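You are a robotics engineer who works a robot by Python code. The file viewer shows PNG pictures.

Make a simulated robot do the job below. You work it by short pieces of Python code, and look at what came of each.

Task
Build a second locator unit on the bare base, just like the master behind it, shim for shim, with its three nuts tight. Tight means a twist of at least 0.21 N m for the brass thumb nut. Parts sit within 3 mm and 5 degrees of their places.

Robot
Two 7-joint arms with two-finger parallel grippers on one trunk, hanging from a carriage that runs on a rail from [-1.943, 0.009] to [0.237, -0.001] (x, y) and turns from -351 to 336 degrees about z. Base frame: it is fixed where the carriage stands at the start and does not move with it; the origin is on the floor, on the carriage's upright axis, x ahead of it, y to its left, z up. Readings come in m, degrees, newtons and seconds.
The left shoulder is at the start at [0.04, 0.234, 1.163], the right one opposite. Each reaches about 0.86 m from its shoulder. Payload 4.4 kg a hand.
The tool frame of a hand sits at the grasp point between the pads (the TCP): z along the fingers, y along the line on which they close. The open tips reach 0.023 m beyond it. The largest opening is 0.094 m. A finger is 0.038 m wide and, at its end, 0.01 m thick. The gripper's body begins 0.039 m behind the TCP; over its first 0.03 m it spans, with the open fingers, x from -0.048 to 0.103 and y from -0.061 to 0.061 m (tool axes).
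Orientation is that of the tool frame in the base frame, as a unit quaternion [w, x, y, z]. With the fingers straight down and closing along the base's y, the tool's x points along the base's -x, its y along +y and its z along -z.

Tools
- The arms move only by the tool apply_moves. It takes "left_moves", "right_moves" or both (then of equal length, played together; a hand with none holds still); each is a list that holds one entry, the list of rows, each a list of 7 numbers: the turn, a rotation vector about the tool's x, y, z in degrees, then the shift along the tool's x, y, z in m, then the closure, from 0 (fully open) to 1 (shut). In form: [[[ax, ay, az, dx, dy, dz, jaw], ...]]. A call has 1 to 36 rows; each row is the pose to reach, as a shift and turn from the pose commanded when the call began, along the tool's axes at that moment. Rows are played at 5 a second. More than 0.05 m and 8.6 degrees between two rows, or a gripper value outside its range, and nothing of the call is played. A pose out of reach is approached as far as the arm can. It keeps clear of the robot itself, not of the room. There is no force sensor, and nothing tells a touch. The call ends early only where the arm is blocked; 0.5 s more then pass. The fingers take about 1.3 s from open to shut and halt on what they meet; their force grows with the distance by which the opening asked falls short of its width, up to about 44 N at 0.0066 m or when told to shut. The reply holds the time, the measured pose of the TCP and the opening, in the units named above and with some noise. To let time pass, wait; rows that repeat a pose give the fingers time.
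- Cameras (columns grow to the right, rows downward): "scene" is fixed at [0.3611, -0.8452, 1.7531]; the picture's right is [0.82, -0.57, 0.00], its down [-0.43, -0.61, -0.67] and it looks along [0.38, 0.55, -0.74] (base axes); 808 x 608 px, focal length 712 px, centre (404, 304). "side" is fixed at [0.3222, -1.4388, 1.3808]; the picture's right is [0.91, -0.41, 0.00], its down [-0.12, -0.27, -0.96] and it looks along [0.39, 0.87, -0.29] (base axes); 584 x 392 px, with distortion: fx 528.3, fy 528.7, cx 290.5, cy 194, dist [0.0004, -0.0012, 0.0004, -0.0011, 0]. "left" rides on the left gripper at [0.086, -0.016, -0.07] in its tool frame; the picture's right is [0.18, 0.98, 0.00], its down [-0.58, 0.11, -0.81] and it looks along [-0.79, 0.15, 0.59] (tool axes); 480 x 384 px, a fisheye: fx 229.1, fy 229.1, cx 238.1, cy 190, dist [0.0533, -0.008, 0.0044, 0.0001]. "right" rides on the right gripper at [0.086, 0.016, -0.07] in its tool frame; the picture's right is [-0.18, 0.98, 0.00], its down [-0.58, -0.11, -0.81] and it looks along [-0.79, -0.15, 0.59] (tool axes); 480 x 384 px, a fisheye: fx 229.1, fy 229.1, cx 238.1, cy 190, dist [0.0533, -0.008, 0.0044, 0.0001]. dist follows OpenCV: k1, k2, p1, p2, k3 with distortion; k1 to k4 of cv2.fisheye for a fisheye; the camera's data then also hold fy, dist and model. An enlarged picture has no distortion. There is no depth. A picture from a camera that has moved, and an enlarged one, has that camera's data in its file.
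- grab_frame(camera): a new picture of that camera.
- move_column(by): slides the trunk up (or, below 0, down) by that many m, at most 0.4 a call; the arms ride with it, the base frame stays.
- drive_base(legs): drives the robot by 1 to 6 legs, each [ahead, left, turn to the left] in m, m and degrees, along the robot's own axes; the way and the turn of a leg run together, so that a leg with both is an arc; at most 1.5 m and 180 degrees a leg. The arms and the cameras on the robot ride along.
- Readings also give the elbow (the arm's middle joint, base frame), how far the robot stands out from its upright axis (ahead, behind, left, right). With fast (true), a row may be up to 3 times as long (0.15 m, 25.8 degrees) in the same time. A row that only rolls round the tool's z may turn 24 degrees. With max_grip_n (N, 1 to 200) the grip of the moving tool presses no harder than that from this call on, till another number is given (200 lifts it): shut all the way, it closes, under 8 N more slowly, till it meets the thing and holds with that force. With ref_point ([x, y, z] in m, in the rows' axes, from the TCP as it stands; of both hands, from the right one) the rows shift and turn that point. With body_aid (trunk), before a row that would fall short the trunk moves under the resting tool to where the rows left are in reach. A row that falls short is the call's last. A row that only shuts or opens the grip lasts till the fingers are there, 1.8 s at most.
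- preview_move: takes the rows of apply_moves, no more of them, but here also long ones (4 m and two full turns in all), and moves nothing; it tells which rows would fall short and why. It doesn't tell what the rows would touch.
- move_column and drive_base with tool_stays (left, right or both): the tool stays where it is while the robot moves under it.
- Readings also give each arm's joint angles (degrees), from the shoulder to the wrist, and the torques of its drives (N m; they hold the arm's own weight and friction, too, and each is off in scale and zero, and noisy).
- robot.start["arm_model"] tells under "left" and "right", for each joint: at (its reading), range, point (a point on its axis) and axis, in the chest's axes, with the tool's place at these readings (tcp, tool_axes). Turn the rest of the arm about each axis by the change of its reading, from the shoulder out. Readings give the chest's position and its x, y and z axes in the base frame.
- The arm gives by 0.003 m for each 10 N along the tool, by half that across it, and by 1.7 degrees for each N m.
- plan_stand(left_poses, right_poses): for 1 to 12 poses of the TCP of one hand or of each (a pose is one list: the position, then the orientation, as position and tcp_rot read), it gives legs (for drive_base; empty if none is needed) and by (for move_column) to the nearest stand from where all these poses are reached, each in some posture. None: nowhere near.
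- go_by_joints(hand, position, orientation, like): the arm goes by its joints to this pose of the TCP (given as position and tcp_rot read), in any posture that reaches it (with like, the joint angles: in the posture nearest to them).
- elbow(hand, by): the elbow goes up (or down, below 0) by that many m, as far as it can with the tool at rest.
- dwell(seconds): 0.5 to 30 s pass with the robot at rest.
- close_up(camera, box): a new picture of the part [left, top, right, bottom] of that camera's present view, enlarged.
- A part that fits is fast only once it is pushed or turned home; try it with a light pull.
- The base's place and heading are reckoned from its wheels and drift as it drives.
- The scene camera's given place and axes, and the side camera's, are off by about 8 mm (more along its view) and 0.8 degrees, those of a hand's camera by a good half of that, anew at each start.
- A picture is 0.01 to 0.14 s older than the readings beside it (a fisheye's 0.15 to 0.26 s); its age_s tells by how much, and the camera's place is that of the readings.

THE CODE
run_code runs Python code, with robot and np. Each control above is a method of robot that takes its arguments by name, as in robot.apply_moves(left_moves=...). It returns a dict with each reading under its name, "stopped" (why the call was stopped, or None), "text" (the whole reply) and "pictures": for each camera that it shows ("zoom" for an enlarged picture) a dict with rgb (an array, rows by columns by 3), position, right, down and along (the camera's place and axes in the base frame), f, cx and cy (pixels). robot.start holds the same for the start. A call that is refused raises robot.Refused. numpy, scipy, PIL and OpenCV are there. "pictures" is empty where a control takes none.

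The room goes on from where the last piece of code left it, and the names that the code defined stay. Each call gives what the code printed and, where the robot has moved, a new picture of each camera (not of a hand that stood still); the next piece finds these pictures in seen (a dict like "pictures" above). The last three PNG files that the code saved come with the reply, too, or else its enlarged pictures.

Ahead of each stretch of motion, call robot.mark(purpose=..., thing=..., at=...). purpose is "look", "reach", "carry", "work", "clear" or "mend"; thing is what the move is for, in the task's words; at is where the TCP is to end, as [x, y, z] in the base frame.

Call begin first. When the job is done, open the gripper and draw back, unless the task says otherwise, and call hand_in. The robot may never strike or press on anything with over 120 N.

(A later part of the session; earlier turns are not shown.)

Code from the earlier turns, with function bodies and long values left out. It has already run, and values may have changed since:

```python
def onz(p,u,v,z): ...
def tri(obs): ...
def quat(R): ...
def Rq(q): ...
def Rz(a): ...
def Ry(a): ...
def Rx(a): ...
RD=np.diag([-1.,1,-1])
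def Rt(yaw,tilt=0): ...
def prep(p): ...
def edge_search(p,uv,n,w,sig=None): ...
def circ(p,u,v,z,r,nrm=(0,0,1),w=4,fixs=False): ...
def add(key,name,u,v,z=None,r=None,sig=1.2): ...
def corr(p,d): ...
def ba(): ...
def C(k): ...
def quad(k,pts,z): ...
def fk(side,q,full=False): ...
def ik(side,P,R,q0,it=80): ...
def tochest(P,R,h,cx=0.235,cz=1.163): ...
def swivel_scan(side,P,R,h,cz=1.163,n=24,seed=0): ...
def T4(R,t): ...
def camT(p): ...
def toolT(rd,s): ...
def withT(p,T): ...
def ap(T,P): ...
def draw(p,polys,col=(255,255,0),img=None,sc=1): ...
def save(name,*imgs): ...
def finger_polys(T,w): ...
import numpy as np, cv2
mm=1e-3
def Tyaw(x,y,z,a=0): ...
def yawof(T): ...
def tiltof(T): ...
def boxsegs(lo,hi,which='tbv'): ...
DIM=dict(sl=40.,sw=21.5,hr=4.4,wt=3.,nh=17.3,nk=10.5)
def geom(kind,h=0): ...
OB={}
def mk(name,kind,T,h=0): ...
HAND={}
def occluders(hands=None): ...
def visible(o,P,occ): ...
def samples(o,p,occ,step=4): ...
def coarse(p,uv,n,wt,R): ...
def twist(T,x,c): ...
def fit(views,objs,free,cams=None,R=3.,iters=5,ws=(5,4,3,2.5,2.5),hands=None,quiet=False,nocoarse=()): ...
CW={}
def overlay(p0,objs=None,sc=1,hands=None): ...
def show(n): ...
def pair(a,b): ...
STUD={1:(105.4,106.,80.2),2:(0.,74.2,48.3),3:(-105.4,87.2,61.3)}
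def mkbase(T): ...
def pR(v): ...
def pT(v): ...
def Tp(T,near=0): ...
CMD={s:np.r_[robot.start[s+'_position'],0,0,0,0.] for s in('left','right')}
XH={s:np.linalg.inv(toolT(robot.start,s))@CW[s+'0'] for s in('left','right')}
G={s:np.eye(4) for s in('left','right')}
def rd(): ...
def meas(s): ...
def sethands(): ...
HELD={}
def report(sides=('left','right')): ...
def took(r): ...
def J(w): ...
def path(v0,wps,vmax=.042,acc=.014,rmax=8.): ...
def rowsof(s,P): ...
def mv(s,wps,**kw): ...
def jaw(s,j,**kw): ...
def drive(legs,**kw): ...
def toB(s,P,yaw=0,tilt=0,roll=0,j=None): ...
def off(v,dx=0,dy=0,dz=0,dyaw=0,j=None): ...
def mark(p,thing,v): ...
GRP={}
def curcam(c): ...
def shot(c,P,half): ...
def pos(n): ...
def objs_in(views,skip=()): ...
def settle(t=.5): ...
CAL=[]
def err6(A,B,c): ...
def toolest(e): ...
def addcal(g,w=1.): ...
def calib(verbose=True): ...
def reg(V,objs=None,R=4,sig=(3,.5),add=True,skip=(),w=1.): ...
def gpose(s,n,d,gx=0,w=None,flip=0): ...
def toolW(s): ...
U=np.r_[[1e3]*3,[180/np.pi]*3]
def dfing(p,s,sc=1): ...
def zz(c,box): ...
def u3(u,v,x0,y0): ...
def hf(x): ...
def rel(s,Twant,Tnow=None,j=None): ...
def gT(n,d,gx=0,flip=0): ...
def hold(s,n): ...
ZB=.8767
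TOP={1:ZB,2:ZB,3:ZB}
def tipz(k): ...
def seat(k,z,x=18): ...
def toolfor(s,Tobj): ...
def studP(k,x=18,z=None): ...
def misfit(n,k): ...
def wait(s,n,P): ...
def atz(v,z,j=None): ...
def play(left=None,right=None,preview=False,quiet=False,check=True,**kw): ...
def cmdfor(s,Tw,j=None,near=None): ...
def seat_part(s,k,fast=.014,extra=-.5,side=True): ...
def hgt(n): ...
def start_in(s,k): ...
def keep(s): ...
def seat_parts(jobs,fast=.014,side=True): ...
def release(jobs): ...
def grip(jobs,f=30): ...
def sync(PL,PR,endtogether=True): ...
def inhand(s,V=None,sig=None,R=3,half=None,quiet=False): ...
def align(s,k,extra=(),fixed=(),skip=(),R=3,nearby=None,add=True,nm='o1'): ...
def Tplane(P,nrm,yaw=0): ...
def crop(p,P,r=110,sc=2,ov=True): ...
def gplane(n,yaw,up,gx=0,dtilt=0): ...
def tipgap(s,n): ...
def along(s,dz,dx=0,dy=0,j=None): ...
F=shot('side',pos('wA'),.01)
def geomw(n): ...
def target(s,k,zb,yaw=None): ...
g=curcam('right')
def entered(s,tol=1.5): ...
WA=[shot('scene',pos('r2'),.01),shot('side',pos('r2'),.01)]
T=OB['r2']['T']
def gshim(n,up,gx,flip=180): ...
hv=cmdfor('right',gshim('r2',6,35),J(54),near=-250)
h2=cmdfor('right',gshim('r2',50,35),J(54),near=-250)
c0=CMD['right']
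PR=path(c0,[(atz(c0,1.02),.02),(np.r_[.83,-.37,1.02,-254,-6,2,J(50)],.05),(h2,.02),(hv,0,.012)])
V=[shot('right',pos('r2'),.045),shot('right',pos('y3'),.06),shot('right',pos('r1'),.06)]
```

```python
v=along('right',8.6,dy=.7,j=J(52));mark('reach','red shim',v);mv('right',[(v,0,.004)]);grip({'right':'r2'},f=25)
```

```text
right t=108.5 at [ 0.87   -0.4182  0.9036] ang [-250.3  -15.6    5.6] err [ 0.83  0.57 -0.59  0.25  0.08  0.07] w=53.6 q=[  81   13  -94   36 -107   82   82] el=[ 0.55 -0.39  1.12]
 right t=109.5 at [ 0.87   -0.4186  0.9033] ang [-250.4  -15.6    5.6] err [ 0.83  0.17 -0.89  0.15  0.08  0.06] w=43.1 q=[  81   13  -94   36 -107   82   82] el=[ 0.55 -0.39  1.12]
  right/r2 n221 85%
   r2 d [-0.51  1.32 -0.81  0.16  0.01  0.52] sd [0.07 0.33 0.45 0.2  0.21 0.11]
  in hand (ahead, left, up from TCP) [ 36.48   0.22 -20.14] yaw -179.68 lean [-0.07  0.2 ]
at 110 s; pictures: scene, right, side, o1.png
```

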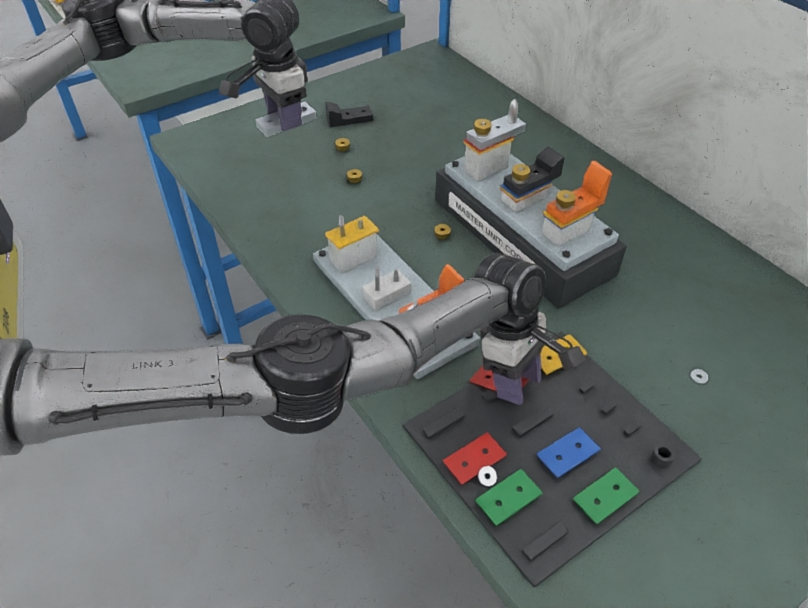

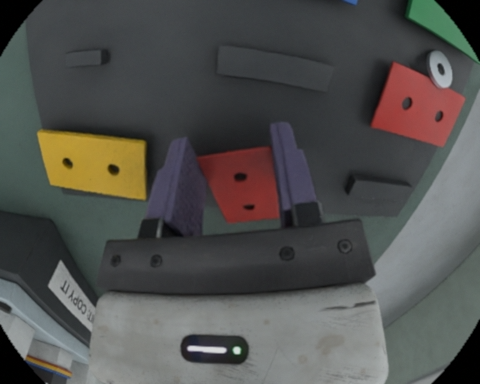

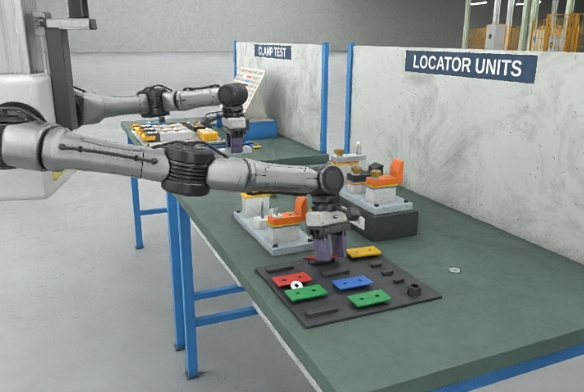

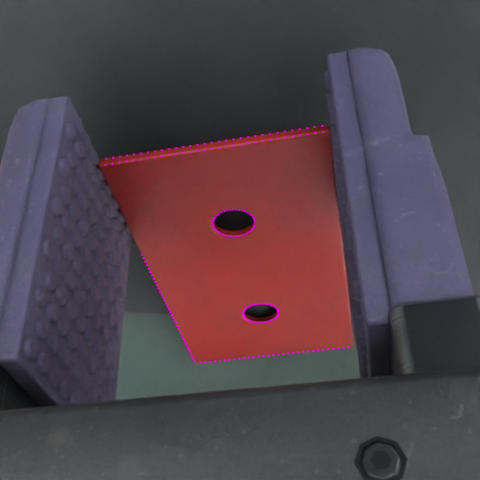

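```python
hr=cmdfor('right',target('right',1,tipz(1)+.006),near=-180);print(hr)
c0=CMD['right'];PR=path(c0,[(off(c0,dz=15),.008,.01),(np.r_[.865,-.41,1.04,-225,0,0,1],.05),(atz(hr,1.04),.015),(hr,0,.008)])
mark('carry','red shim onto the far studs',hr);play(right=PR);settle()
def align(s,k,extra=(),fixed=('side',),skip=(),R=2.5,nearby=None,add=True,nm='o1',quiet=True):
    n=HELD[s][0];g=curcam(s);small=OB[n]['kind'] in('washer','nut','pin');CW[g]=G[s]@toolT(rd(),s)@XH[s]
    Vh=shot(s,studP(k,x=0 if small else 18,z=(TOP[k]-ZB)*1000),.05);CW[g]=G[s]@toolest(GRP[g])@XH[s]
    V=[shot(s,studP(j,z=(TOP[j]-ZB)*500+STUD[j][1]*.4),.055) for j in (nearby or (1,2,3)) if j!=k]+[shot(s,P,h) for P,h in extra]
    held=[h[0] for h in HELD.values()];st=[m for m in OB if m not in held and m not in skip]
    onb=[m for m in st if m!='base' and np.linalg.norm(pos(m)[:2]-[.82,-.154])<.125 and pos(m)[2]>.89]
    cam={g:([2,2,2,.12,.12,.12],HAND[s][0][:3,3])}
    fit(V+[Vh],st,{},cam,R=R,quiet=True,iters=3);Vi=inhand(s,R=1.5,quiet=True);misfit(n,k)
    F=[shot(c,pos(n)-[0,0,.015],.02) for c in fixed]
    free={m:(.4,.4,.15,0,0,0 if OB[m]['kind'] in('washer','nut') else .5) for m in onb};free[n]=(1.5,1.5,1.5,2,2,0) if small else (1.5,1.5,1.5,1,1,.4)
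    fit(V+[Vh]+Vi+F,st+[n],free,cam,R=0,quiet=quiet,iters=4,ws=(4,3,2.5,2.5))
    HELD[s]=(n,np.linalg.inv(toolW(s))@OB[n]['T']);o=misfit(n,k);tipgap(s,n)
    print('  camera against reading',(err6(CW[g],G[s]@toolest(GRP[g])@XH[s],HAND[s][0][:3,3])*U).round(2))
    if add: addcal(g)
    save(nm,overlay(Vi[0]),overlay(Vh),*[overlay(p) for p in (F or V)[:1]])
    return Vi,V,F
_=align('right',1)
```

```text
[   0.8538   -0.0478    1.0136 -180.6041    0.0065    0.0996    1.    ]
 right t=113.8 at [ 0.8534 -0.0492  1.0119] ang [-180.5    0.1   -0.2] err [-0.4  -1.44 -1.7   0.15  0.11 -0.33] w=43.1 q=[ 88 -11 -87  45 -93  91  41] el=[ 0.58 -0.24  1.17]
  in hand (ahead, left, up from TCP) [ 36.77   0.16 -20.33] yaw -179.67 lean [-0.14  0.12]
  hole - stud tip [0.02 0.36 4.98] [ 0.02  0.38 30.63] yaw 0.04 lean [ 0.24 -0.52]
  hole - stud tip [0.5  0.62 5.22] [ 0.5   0.61 30.93] yaw -0.01 lean [ 0.15 -0.51]
  r2 from the tips (ahead,left,up) [36.57  0.25  2.85] lean [-0.05  0.2 ]
  camera against reading [ 1.05  0.91  0.19 -0.1   0.02 -0.07]
at 114 s; pictures: scene, right, side, o1.png
```

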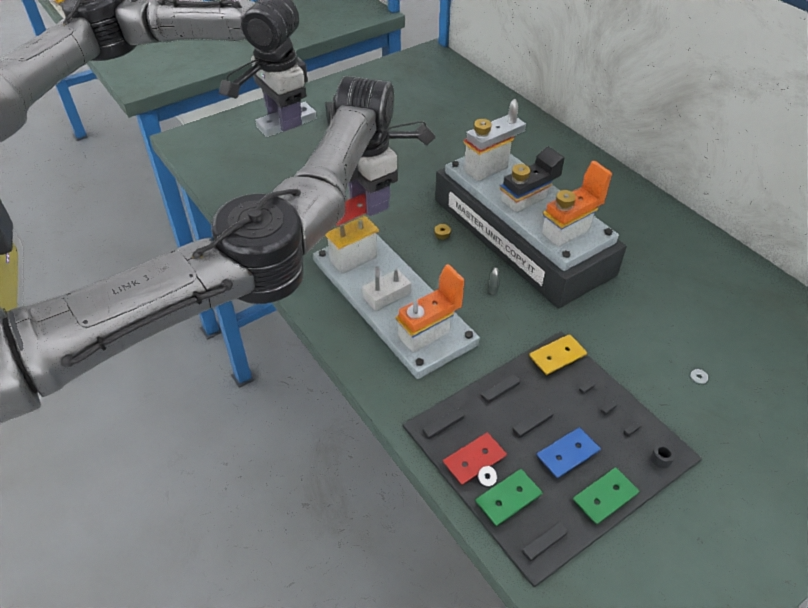

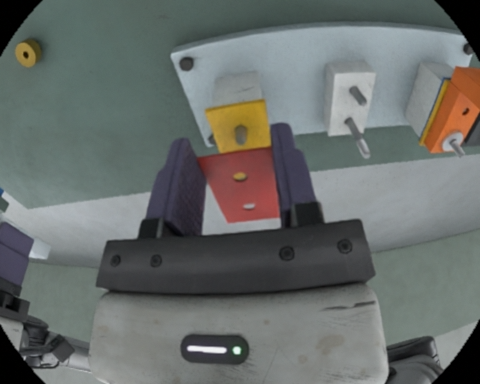

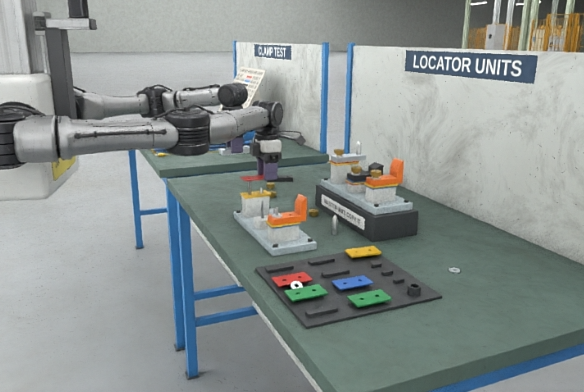

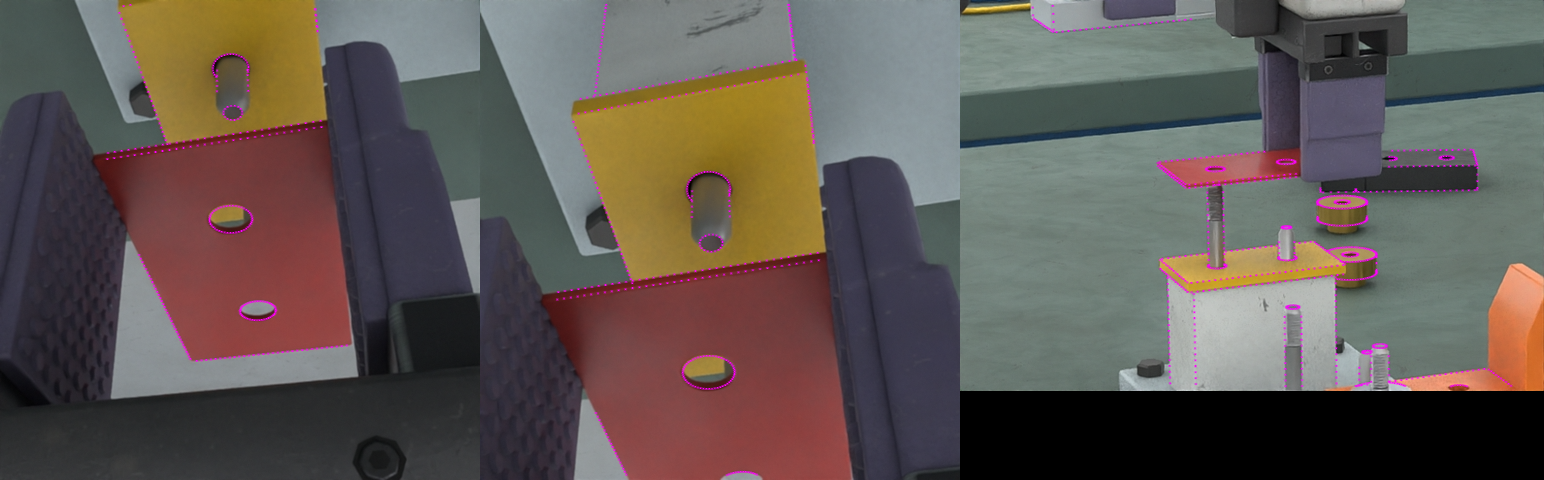

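```python
TOP[1]=pos('y2')[2];print(TOP)
seat_parts({'right':(1,1.8)},fast=.01)
```

```text
{1: np.float64(0.9415151661770796), 2: 0.9017000000000001, 3: 0.9436}
  correction [-0.54 -0.49 -5.11  0.01 -0.1   0.31]
 right t=115.3 at [ 0.8534 -0.048   1.0004] ang [-180.6   -0.     0.3] err [ 0.14  0.25 -1.09  0.02  0.1  -0.07] w=43.1 q=[ 87 -11 -88  44 -94  90  41] el=[ 0.58 -0.23  1.17]
  in hand (ahead, left, up from TCP) [ 36.82   0.15 -20.37] yaw -179.70 lean [-0.16  0.08]
  slip [-0.25 -0.1   0.22 -0.12 -0.11 -0.03]
 right t=116.5 at [ 0.8526 -0.0482  0.9685] ang [-180.5   -0.1    0.6] err [-0.66  0.05 -0.45  0.14 -0.02  0.16] w=43.1 q=[ 85 -12 -89  44 -95  88  41] el=[ 0.58 -0.23  1.15]
  in hand (ahead, left, up from TCP) [ 35.91   0.32 -19.68] yaw -179.43 lean [0.17 0.03]
  slip [ 0.66  0.07 -0.47 -0.17  0.22 -0.3 ]
  r2 at [819.12 -49.3  945.26] yaw -0.22 lean [-0.07  0.27]
at 116 s; pictures: scene, right, side, o1.png
```

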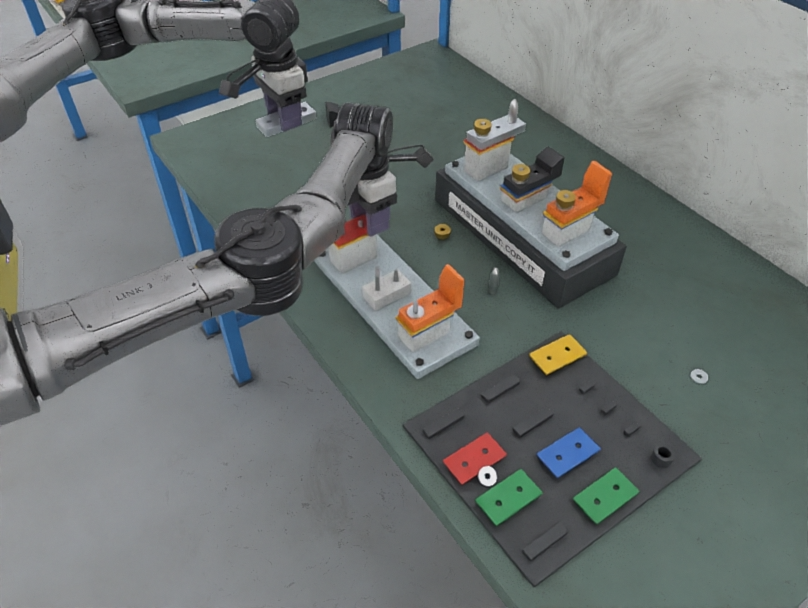

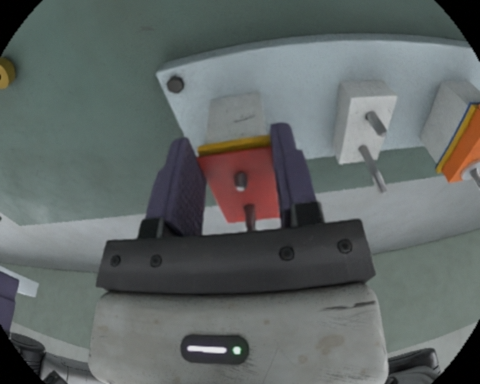

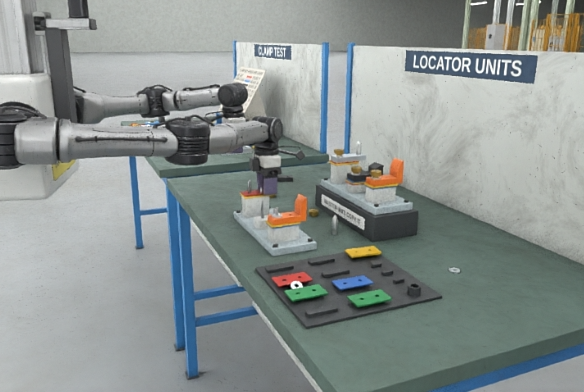

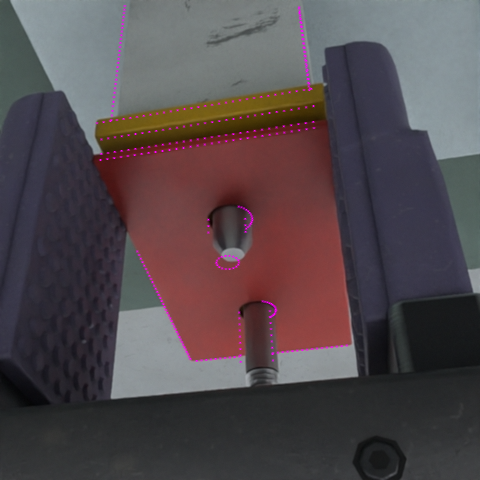

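```python
release({'right':(54,1)})
def gwB(up):
    a=np.radians(38);nh=np.array([0,-np.sin(a),np.cos(a)]);es=np.array([0,np.cos(a),np.sin(a)])
    Wc=ap(OB['wB']['T'],[0,0,-DIM['wt']/2*mm]);P=Wc+es*.012+nh*(23-2.1+up)*mm
    return T4(pR([0,0,0,-90,-38,0]),P)
hv=cmdfor('right',gwB(10),J(37),near=-90);h2=cmdfor('right',gwB(45),J(37),near=-90);print(hv)
c0=CMD['right'];PR=path(c0,[(atz(c0,1.045),.025),(np.r_[.77,-.42,1.04,-125,-14,0,J(42)],.07),(h2,.02),(hv,0,.012)])
hl=cmdfor('left',target('left',1,tipz(1)+.005))
PL=wait('left',7,path(CMD['left'],[(atz(hl,hl[2]+.02),.018),(hl,0,.008)]))
mark('carry','pin holder onto the far studs',hl);play(left=PL,right=PR);settle()
_=align('left',1,fixed=('scene',))
V=[shot('right',pos('wB'),.04),shot('right',pos('g1'),.06),shot('right',pos('bl1'),.06)]
reg(V,R=3,sig=(3,.2));tipgap('right','wB');calib()
save('o2',*[overlay(p) for p in V[:2]])
```

```text
[  0.7422  -0.516    0.9047 -89.9752 -37.9004  -0.0097   0.6064]
 left t=122.3 at [ 0.8279 -0.0487  1.0198] ang [-0.1 -0.3  0.3] err [-1.27 -0.59  0.17  0.16  0.11  0.27] w=39.9 q=[ 84  26 -80  85  84 -97  73] el=[0.71 0.25 1.15]
 right t=122.3 at [ 0.7418 -0.5157  0.9032] ang [-90.  -38.   -0.4] err [-0.36  0.29 -1.54 -0.06 -0.07 -0.35] w=37.1 q=[  70   40  -73   45  -67   91 -104] el=[ 0.43 -0.53  1.08]
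  in hand (ahead, left, up from TCP) [-11.7    0.38 -12.84] yaw -0.01 lean [-0.42  0.11]
  hole - stud tip [-0.13  0.53  4.53] [-0.13  0.66 30.4 ] yaw 0.20 lean [-0.11 -0.4 ]
  hole - stud tip [-0.41  0.71  4.67] [-0.41  0.8  30.6 ] yaw 0.15 lean [-0.21 -0.2 ]
  silver from the tips (ahead,left,up) [-11.76   0.36  10.25] lean [-0.37  0.25]
  camera against reading [ 0.79  0.22  0.11  0.   -0.16 -0.01]
  right/r1 n179 94%; right/g1 n94 95%; right/wB n199 68%; right/r1 n38 89%; right/g1 n78 96%; right/wB n179 74%; right/bl1 n193 74%; right/g2 n30 100%
   right@68 d [-0.07 -0.93 -0.15  0.09 -0.09 -0.13] sd [0.04 0.05 0.08 0.09 0.05 0.02]
  wB from the tips (ahead,left,up) [10.57  0.1  -5.77] lean [-9.93 -0.79]
 XH {'left': array([ 89.11, -17.35, -74.62]), 'right': array([ 92.27,  19.41, -72.61])} G [ 3.17 -0.87 -3.25  0.1  -0.02 -0.05]
  res right@63 [ 0.9   0.94  0.16 -0.09  0.03 -0.06]
  res left@68 [ 0.55  0.18  0.11  0.   -0.13 -0.  ]
  res right@68 [ 0.22 -0.86 -0.3   0.04 -0.06 -0.  ]
at 123 s; pictures: scene, right, left, side, o1.png, o2.png
```

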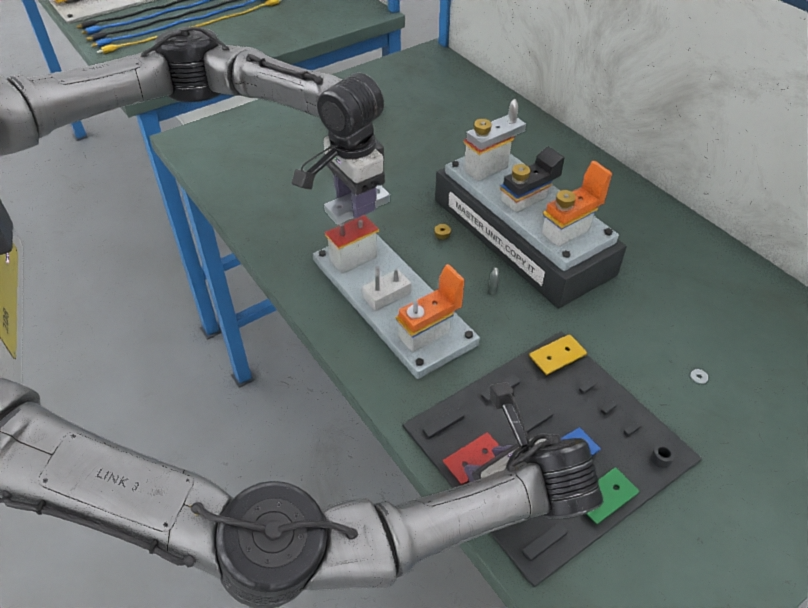

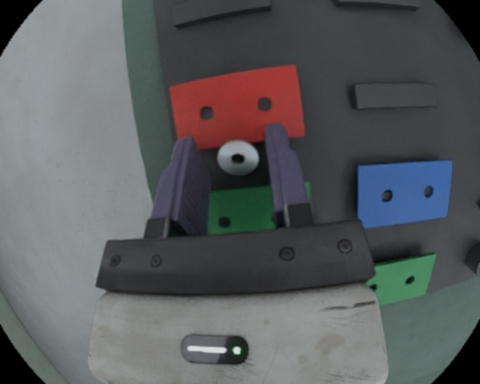

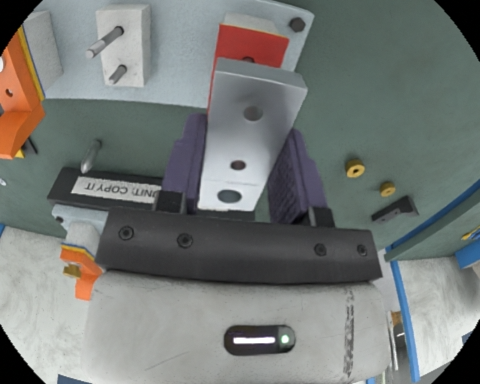

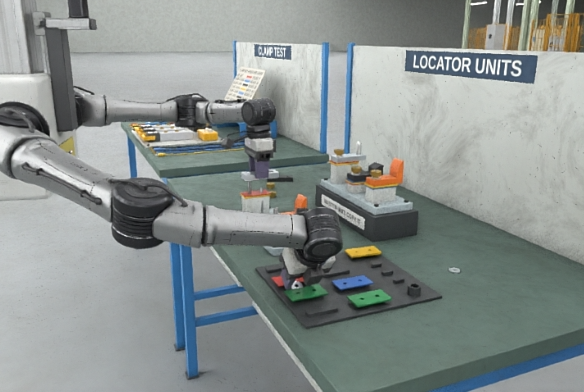

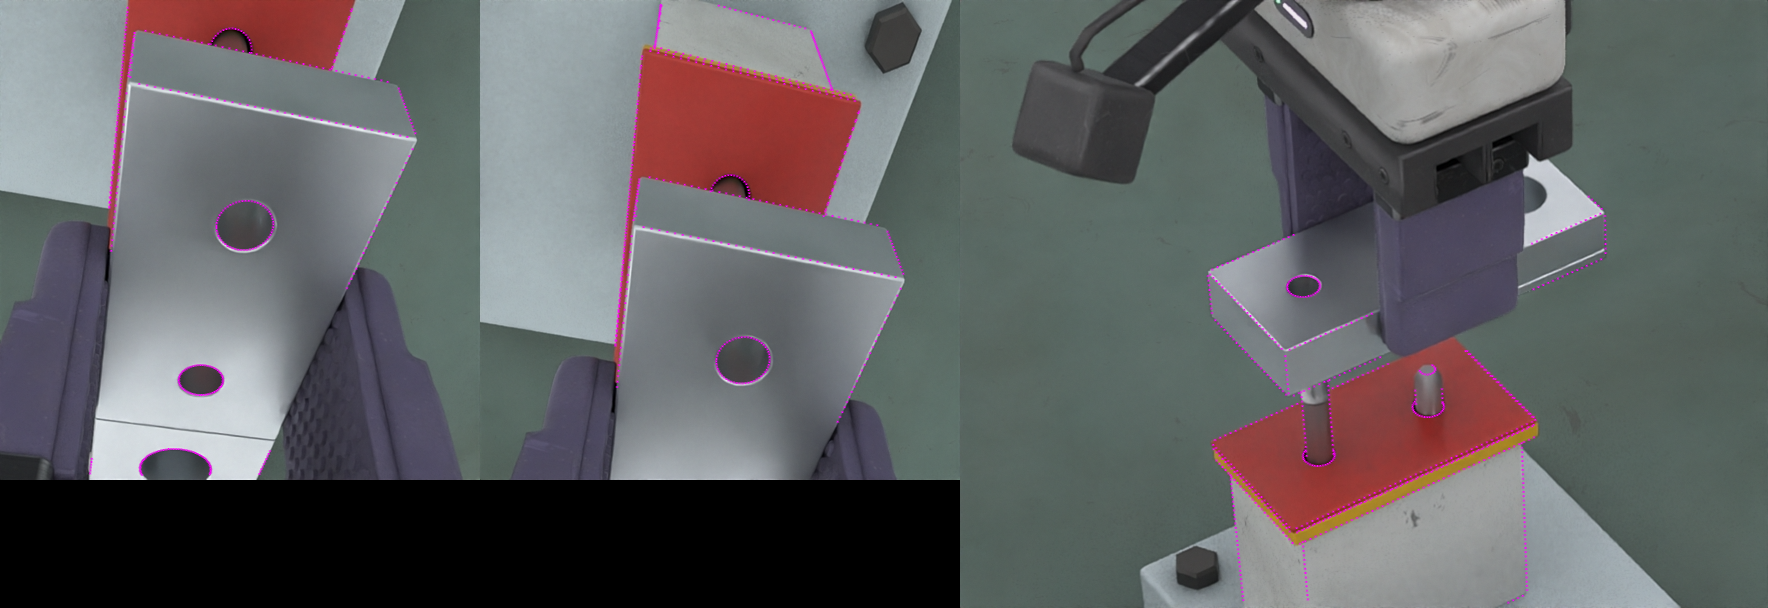

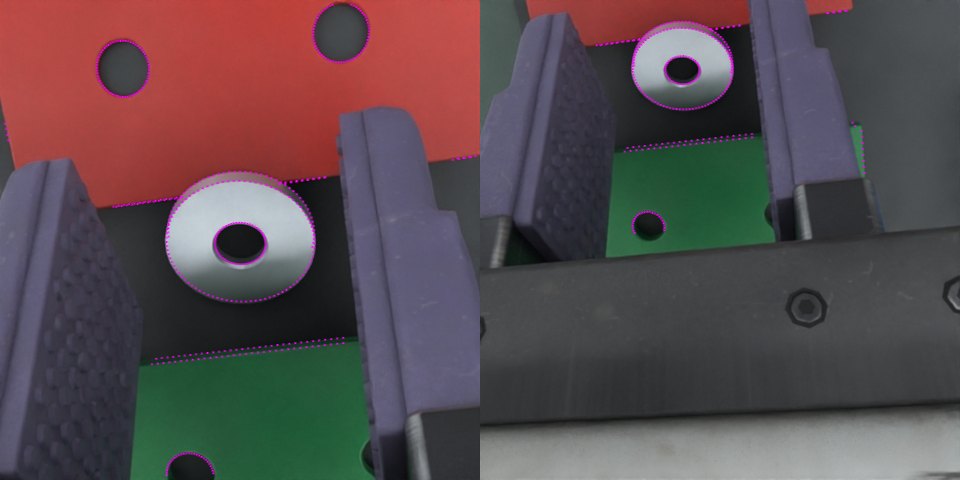

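```python
TOP[1]=pos('r2')[2];print(TOP)
seat_parts({'left':(1,-.3)})
```

```text
{1: np.float64(0.9433057128472008), 2: 0.9017000000000001, 3: 0.9436}
  correction [ 0.57 -0.62 -4.74 -0.14 -0.19 -0.21]
 left t=123.8 at [ 0.8297 -0.0492  1.0059] ang [-0.6 -0.6 -0. ] err [-0.04 -0.47 -2.   -0.16  0.07  0.13] w=39.9 q=[ 82  26 -80  84  83 -96  72] el=[0.71 0.25 1.14]
  in hand (ahead, left, up from TCP) [-11.58   0.48 -12.9 ] yaw -0.02 lean [-0.51  0.13]
  slip [-0.18  0.13  0.15 -0.11 -0.14 -0.01]
 left t=124.7 at [ 0.8291 -0.0492  0.9747] ang [-0.5 -0.5 -0. ] err [-0.64 -0.47 -0.35 -0.05  0.19  0.13] w=39.9 q=[ 80  26 -81  84  81 -94  72] el=[0.7  0.25 1.12]
  in hand (ahead, left, up from TCP) [-11.8    0.39 -12.63] yaw 0.04 lean [-0.34  0.09]
  slip [ 0.04  0.03 -0.12 -0.16  0.04 -0.07]
  silver at [820.48 -49.74 958.98] yaw -0.55 lean [0.07 0.14]
at 125 s; pictures: scene, left, side, o1.png
```

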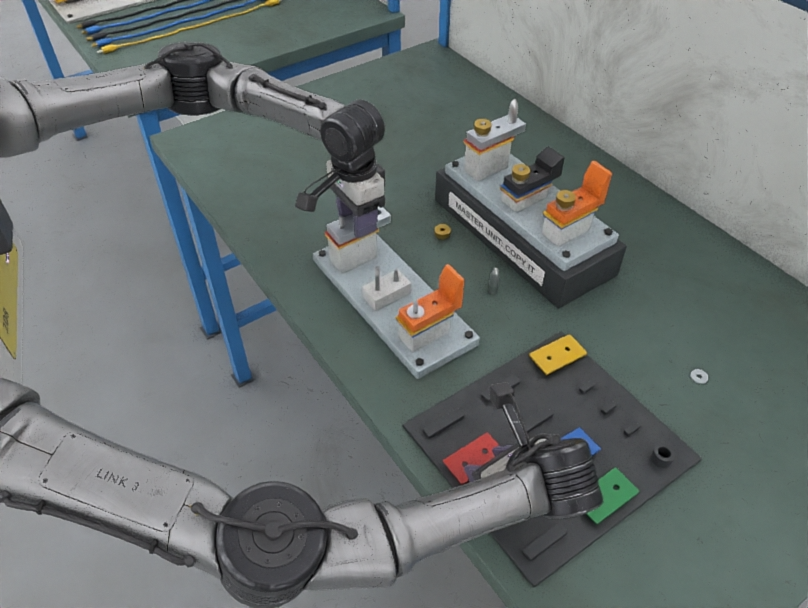

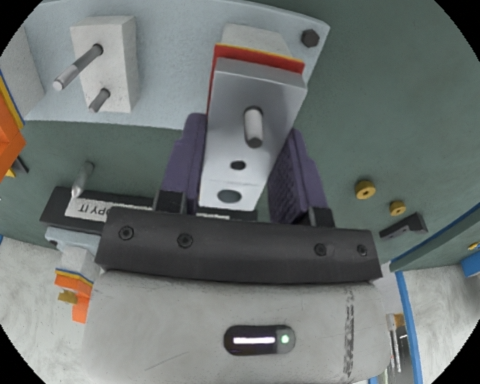

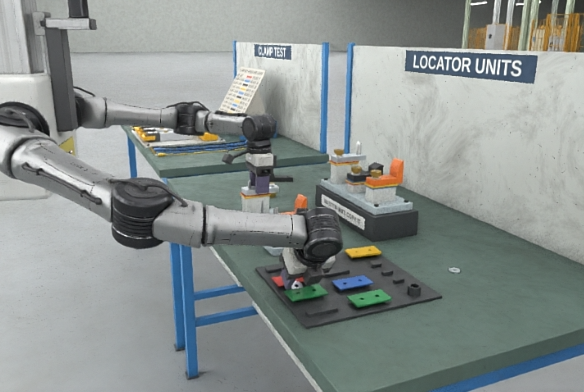

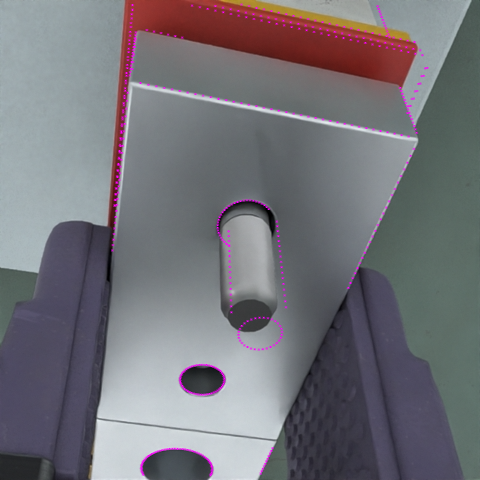

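```python
release({'left':(55,1)})
def gnut(n,yaw,up): return T4(Rz(yaw)@RD,pos(n)+[0,0,(23+up)*mm])
gl=cmdfor('left',gnut('nut1',85,4),J(44),near=85);c0=CMD['left']
PL=path(c0,[(atz(c0,1.035),.025),(np.r_[gl[:2],1.02,70,gl[4:]],.07),(off(gl,dz=20),0,.025),(gl,0,.008)])
v=along('right',9.4,dx=-1.1,j=J(35));PR=path(CMD['right'],[(v,0,.004)]);PL,PR=sync(PL,PR)
mark('reach','thumb nut and washer',gl);play(left=PL,right=PR);settle()
V=[shot('right',pos('wB'),.04),shot('right',pos('r1'),.05),shot('right',pos('bl1'),.06)]
reg(V,R=2,sig=(3,.2));tipgap('right','wB')
Ti=np.linalg.inv(toolW('right'));print('red edge below the tips',[round(ap(Ti,ap(OB['r1']['T'],[x,-.022,0]))[2]*1000-23,2) for x in(-.025,.02)],'corner z',ap(toolW('right'),[-.019,0,.023]))
VL=[shot('left',pos('nut1'),.03),shot('left',pos('silver'),.06),shot('left',pos('nut2'),.04),shot('left',pos('nut3'),.04)]
reg(VL,R=2,sig=(3,.15));tipgap('left','nut1');calib()
save('o1',overlay(V[0]),overlay(VL[0]),overlay(VL[1]))
```

```text
left t=130.1 at [0.9511 0.1613 0.9029] ang [85.2  0.1  0.1] err [ 0.2  -0.28 -0.52  0.17  0.18  0.08] w=44.8 q=[ 74  39 -78  64  78 -86 124] el=[0.68 0.34 1.1 ]
 right t=130.1 at [ 0.7429 -0.5113  0.8987] ang [-89.7 -37.8  -0.3] err [ 0.74 -1.95  0.7   0.23  0.11 -0.25] w=35.3 q=[  69   40  -73   47  -67   90 -103] el=[ 0.43 -0.53  1.08]
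  right/r1 n160 94%; right/g1 n76 72%; right/wB n199 68%; right/r1 n250 96%; right/wB n180 80%; right/bl1 n173 71%; right/g2 n26 100%
   right@73 d [-0.73  0.79 -1.26  0.23 -0.28 -0.02] sd [0.03 0.04 0.07 0.08 0.05 0.02]
  wB from the tips (ahead,left,up) [11.79 -0.08  2.89] lean [-10.07  -0.66]
red edge below the tips [np.float64(1.88), np.float64(1.64)] corner z [ 0.7451 -0.5119  0.8638]
  left/nut1 n243 42%; left/nut1 n64 71%; left/nut1 n141 90%
   left@73 d [-0.38  0.9  -0.69  0.12 -0.02 -0.04] sd [0.07 0.11 0.15 0.09 0.13 0.12]
  nut1 from the tips (ahead,left,up) [-0.63 -0.36 -2.89] lean [0.3  0.07]
 XH {'left': array([ 88.97, -17.4 , -74.58]), 'right': array([ 92.26,  19.4 , -72.67])} G [ 3.17 -0.79 -3.33  0.11 -0.02 -0.05]
  res right@68 [ 0.18 -0.9  -0.18  0.02 -0.04 -0.01]
  res right@73 [ 0.09  0.02 -0.82  0.12 -0.23  0.06]
  res left@73 [ 0.17  0.68 -0.64  0.05 -0.01  0.01]
at 131 s; pictures: scene, right, left, side, o1.png
```

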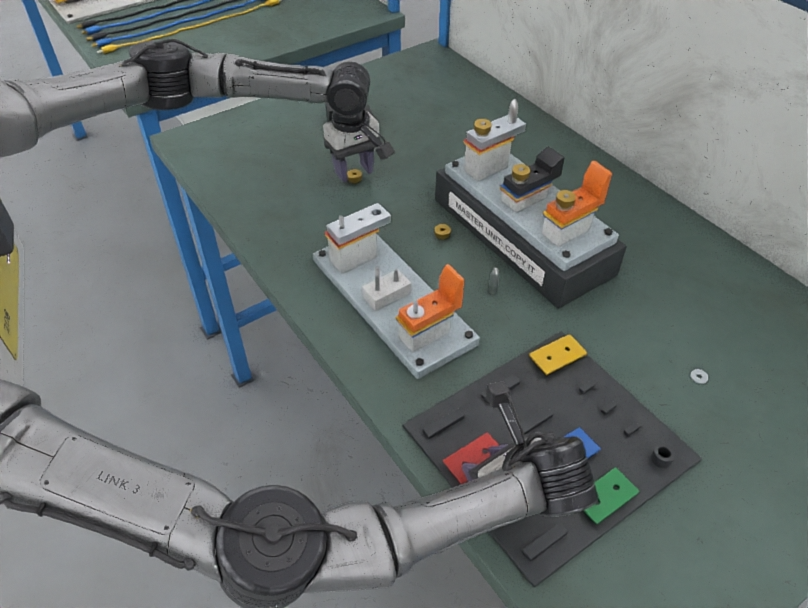

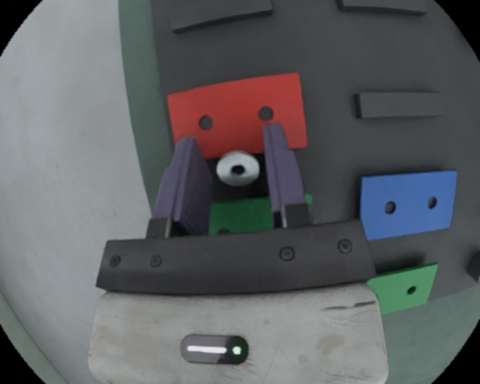

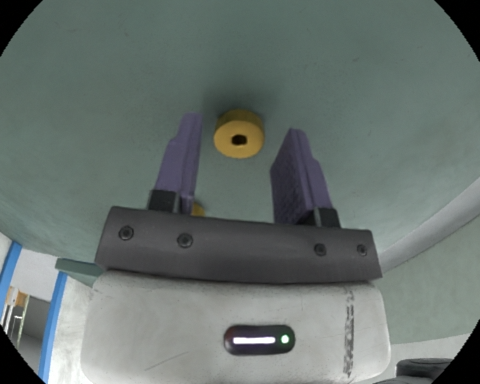

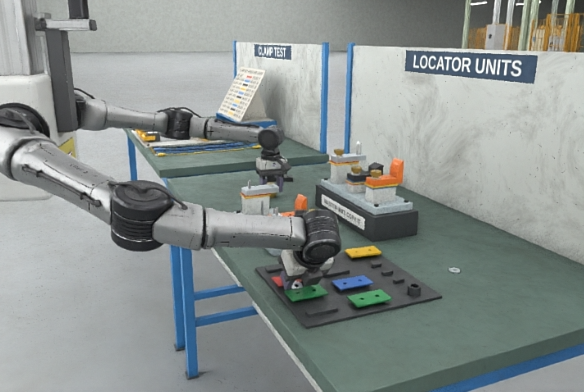

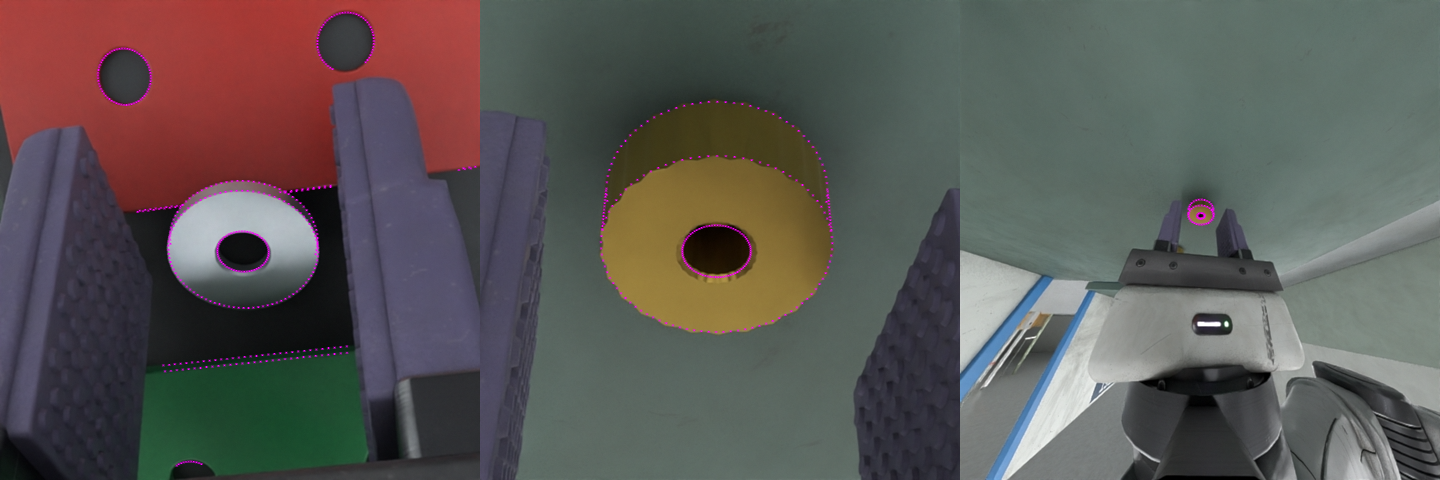

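```python
CAL[:]=[e for e in CAL if e['g']!=curcam('left')]
for n in('nut1','nut2','nut3'): OB[n]['circ']=[((0,0,0),14.8),((0,0,-DIM['nk']),14.8),((0,0,-.8),4.3)];OB[n]['disc']=[(14.8,-DIM['nk'],-1.)]
TW=np.linalg.inv(toolW('right'))@OB['wB']['T']
v=along('left',12.8,dx=-.5,dy=-.3,j=J(40));mark('reach','thumb nut and washer',v)
play(left=path(CMD['left'],[(v,0,.005)]))
play(left=[off(CMD['left'],j=1)],right=[off(CMD['right'],j=1)],max_grip_n=18)
HELD['right']=('wB',TW);HELD['left']=('nut1',T4(RD,[0,0,0])@Tyaw(0,0,-.013));sethands()
A=inhand('left',R=1.5,sig=(1.5,1.5,.8,1,1,0));B=inhand('right',R=1.5,sig=(1,1,1,4,4,0));save('o1',overlay(A[0]),overlay(B[0]))
```

```text
left t=131.8 at [0.9514 0.1611 0.8897] ang [85.1  0.1  0.1] err [ 0.25  0.06 -0.92  0.    0.18  0.08] w=39.7 q=[ 72  39 -78  62  78 -85 124] el=[0.68 0.34 1.09]
 left t=133.2 at [0.9513 0.161  0.8896] ang [85.1  0.2  0.1] err [ 0.15 -0.04 -1.02  0.    0.34  0.08] w=28.8 q=[ 72  39 -78  62  78 -85 124] el=[0.68 0.34 1.09]
 right t=133.2 at [ 0.7428 -0.5112  0.8987] ang [-89.7 -37.8  -0.3] err [ 0.64 -1.85  0.7   0.23  0.11 -0.25] w=23.6 q=[  69   40  -73   47  -67   90 -103] el=[ 0.43 -0.53  1.08]
  left/nut1 n181 71%
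   nut1 d [-0.29 -1.03  1.26 -0.47 -0.24  0.  ] sd [0.03 0.15 0.16 0.2  0.25 0.  ]
  in hand (ahead, left, up from TCP) [ -1.04   0.2  -11.73] yaw 0.00 lean [0.45 0.28]
  right/wB n160 66%
   wB d [ 0.6   1.01  2.26  2.32 -0.01  0.  ] sd [0.07 0.06 0.41 0.31 0.42 0.  ]
  in hand (ahead, left, up from TCP) [  9.6    0.54 -18.9 ] yaw 93.84 lean [-7.74 -0.69]
at 133 s; pictures: scene, right, left, side, o1.png
```

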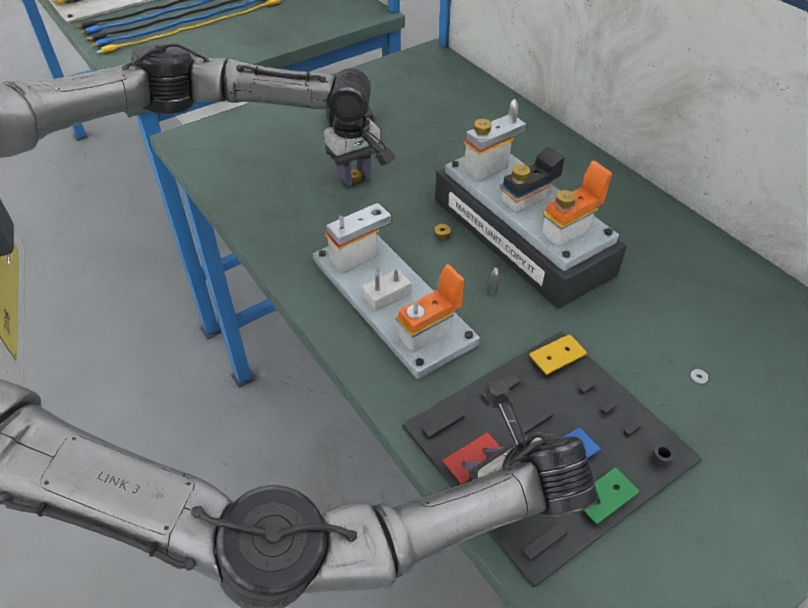

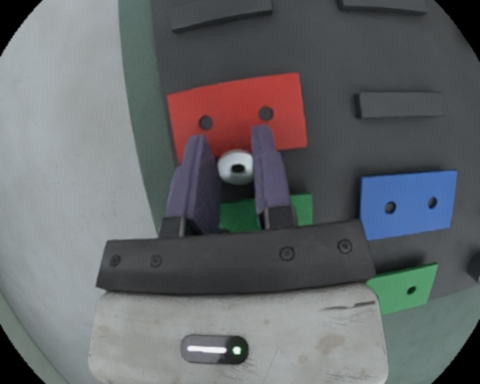

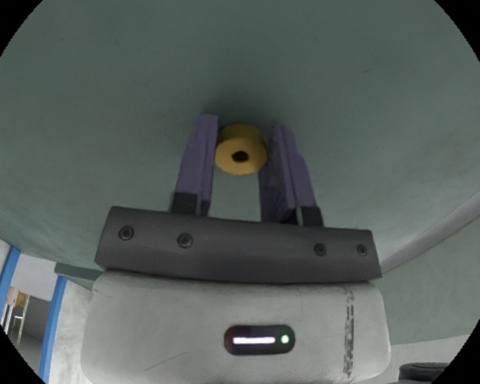

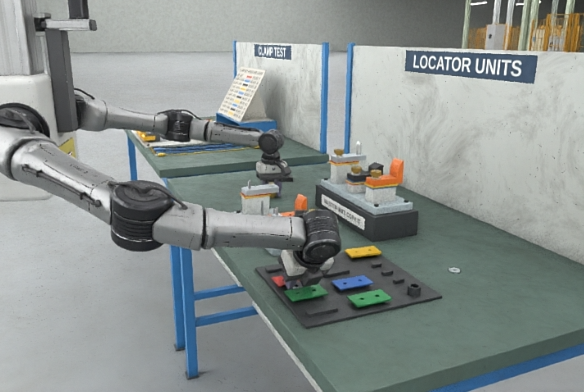

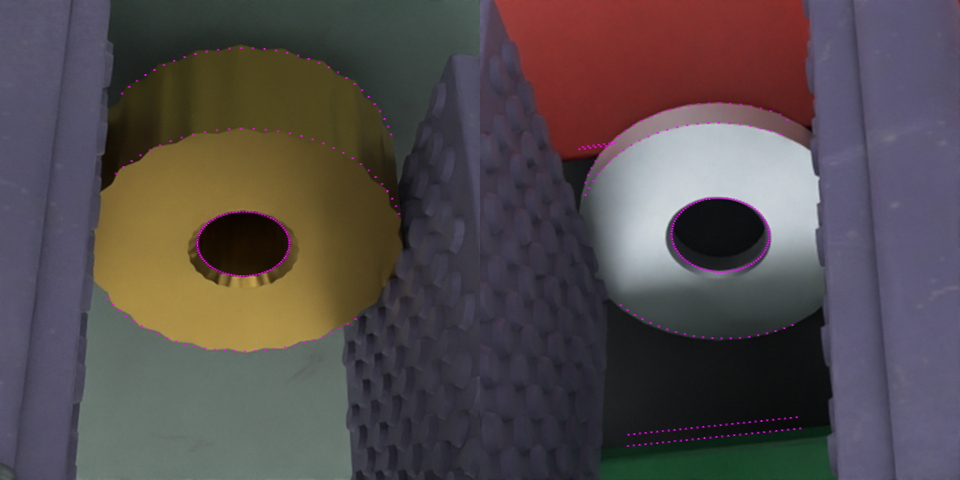

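```python
HELD['right']=('wB',T4(RD,[0,0,0])@T4(Ry(-8.5),[.0108,.0002,-.0198]))
hr=cmdfor('right',target('right',1,tipz(1)+.006,-100),near=-100);print(hr)
c0=CMD['right'];PR=path(c0,[(along('right',-12),.008,.006),(np.r_[.75,-.50,.99,-92,-28,0,1],.05),(np.r_[.775,-.30,1.045,-97,-12,0,1],.08),(atz(hr,1.04),.014),(hr,0,.007)])
mark('carry','washer onto the far stud',hr);play(right=PR);settle()
_=align('right',1,nearby=(2,),extra=[(ap(OB['silver']['T'],[.04,0,0]),.04)])
```

```text
[  0.8003  -0.0399   1.0162 -99.9519  -8.3852  -0.0044   1.    ]
 right t=137.6 at [ 0.8008 -0.0408  1.0152] ang [-99.7  -8.5   0.1] err [ 0.5  -0.94 -1.05  0.28 -0.09  0.1 ] w=23.6 q=[ 86   0 -85  70 -91  85 -27] el=[ 0.58 -0.31  1.16]
  in hand (ahead, left, up from TCP) [ 10.7    0.18 -19.83] yaw 0.00 lean [-9.22  0.4 ]
  hole - stud tip [0.8  1.81 5.75] yaw -99.48 lean [0.68 0.66]
  hole - stud tip [0.21 0.86 4.75] yaw -99.48 lean [0.42 1.05]
  wB from the tips (ahead,left,up) [11.27  0.06  2.62] lean [-9.67  0.29]
  camera against reading [-0.61  1.35 -0.27 -0.2   0.11 -0.05]
at 138 s; pictures: scene, right, side, o1.png
```

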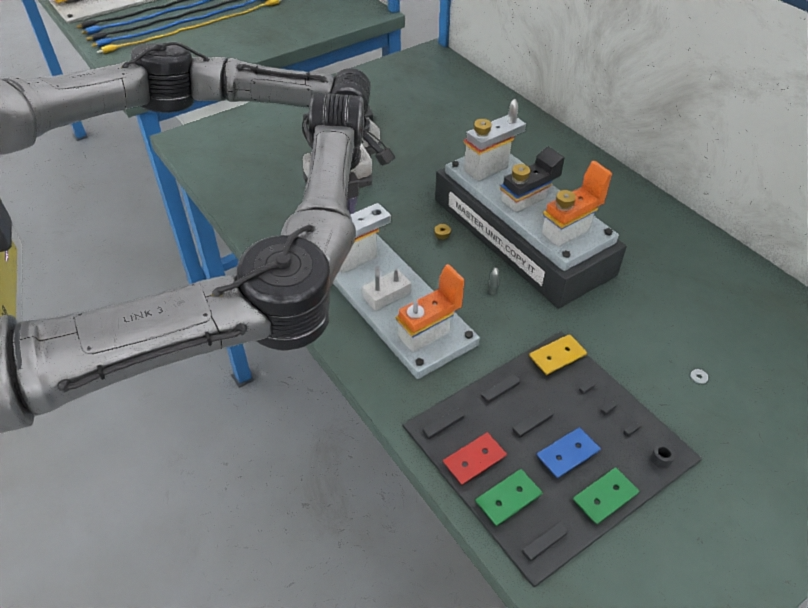

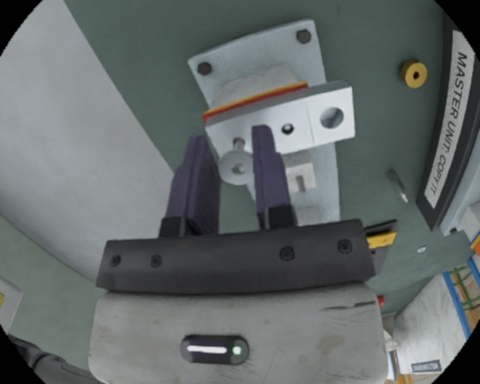

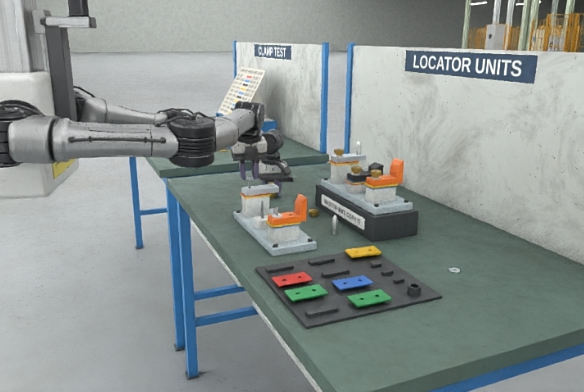

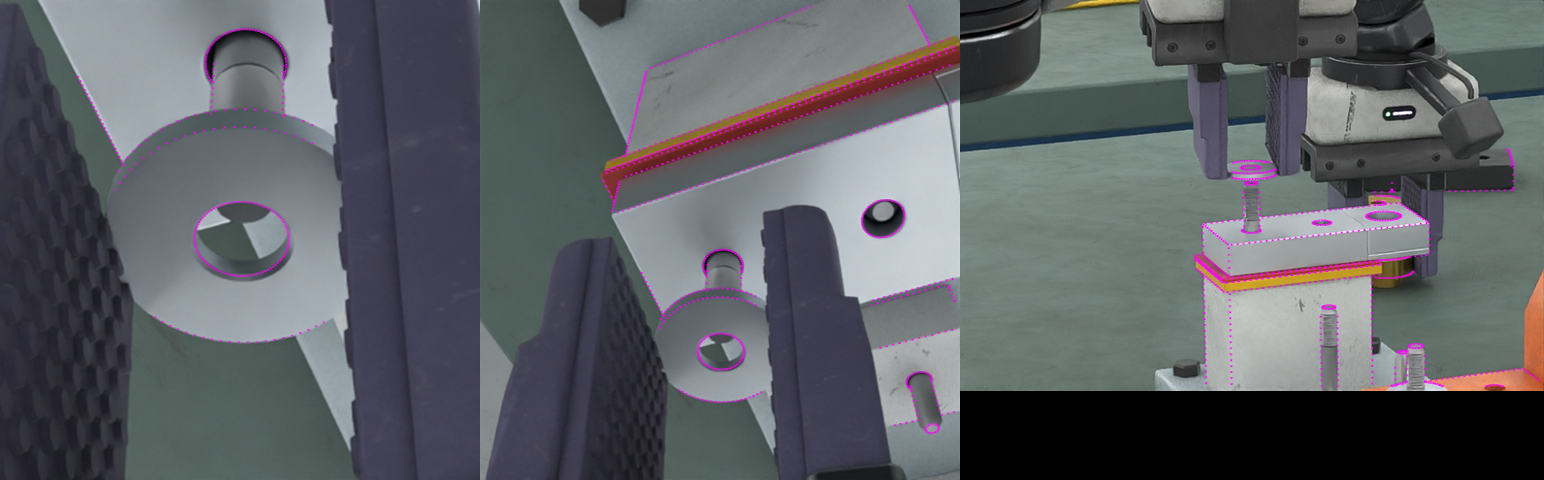

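```python
TOP[1]=pos('silver')[2];print(TOP)
seat_parts({'right':(1,1.6)},fast=.008)
F=[shot('scene',pos('r1'),.01),shot('side',pos('r1'),.01)];fit(F,['r1'],{'r1':(2,2,.5,1,1,2)},R=2);show('r1')
```

```text
{1: np.float64(0.9594199465353339), 2: 0.9017000000000001, 3: 0.9436}
  correction [-0.26 -1.35 -4.59 -0.19 -1.11 -0.05]
 right t=139.2 at [ 0.8005 -0.0413  1.0033] ang [-100.3   -9.3   -0.2] err [ 0.46 -0.09 -1.35 -0.13  0.22 -0.12] w=23.6 q=[ 85   0 -86  70 -92  84 -26] el=[ 0.57 -0.31  1.16]
  in hand (ahead, left, up from TCP) [  8.77   0.83 -17.99] yaw 0.04 lean [-8.07 -0.28]
  slip [ 2.5   0.77 -2.38 -0.56  1.6  -0.1 ]
Traceback (most recent call last):
  File "code70", line 3, in <module>
    seat_parts({'right':(1,1.6)},fast=.008)
    ~~~~~~~~~~^^^^^^^^^^^^^^^^^^^^^^^^^^^^^
  File "code44", line 13, in seat_parts
    if not ok or ez>.0035: save('o1',overlay(V[0]));raise RuntimeError('not entered '+s)
                                                    ^^^^^^^^^^^^^^^^^^^^^^^^^^^^^^^^^^^^
RuntimeError: not entered right
at 139 s; pictures: scene, right, side, o1.png
```

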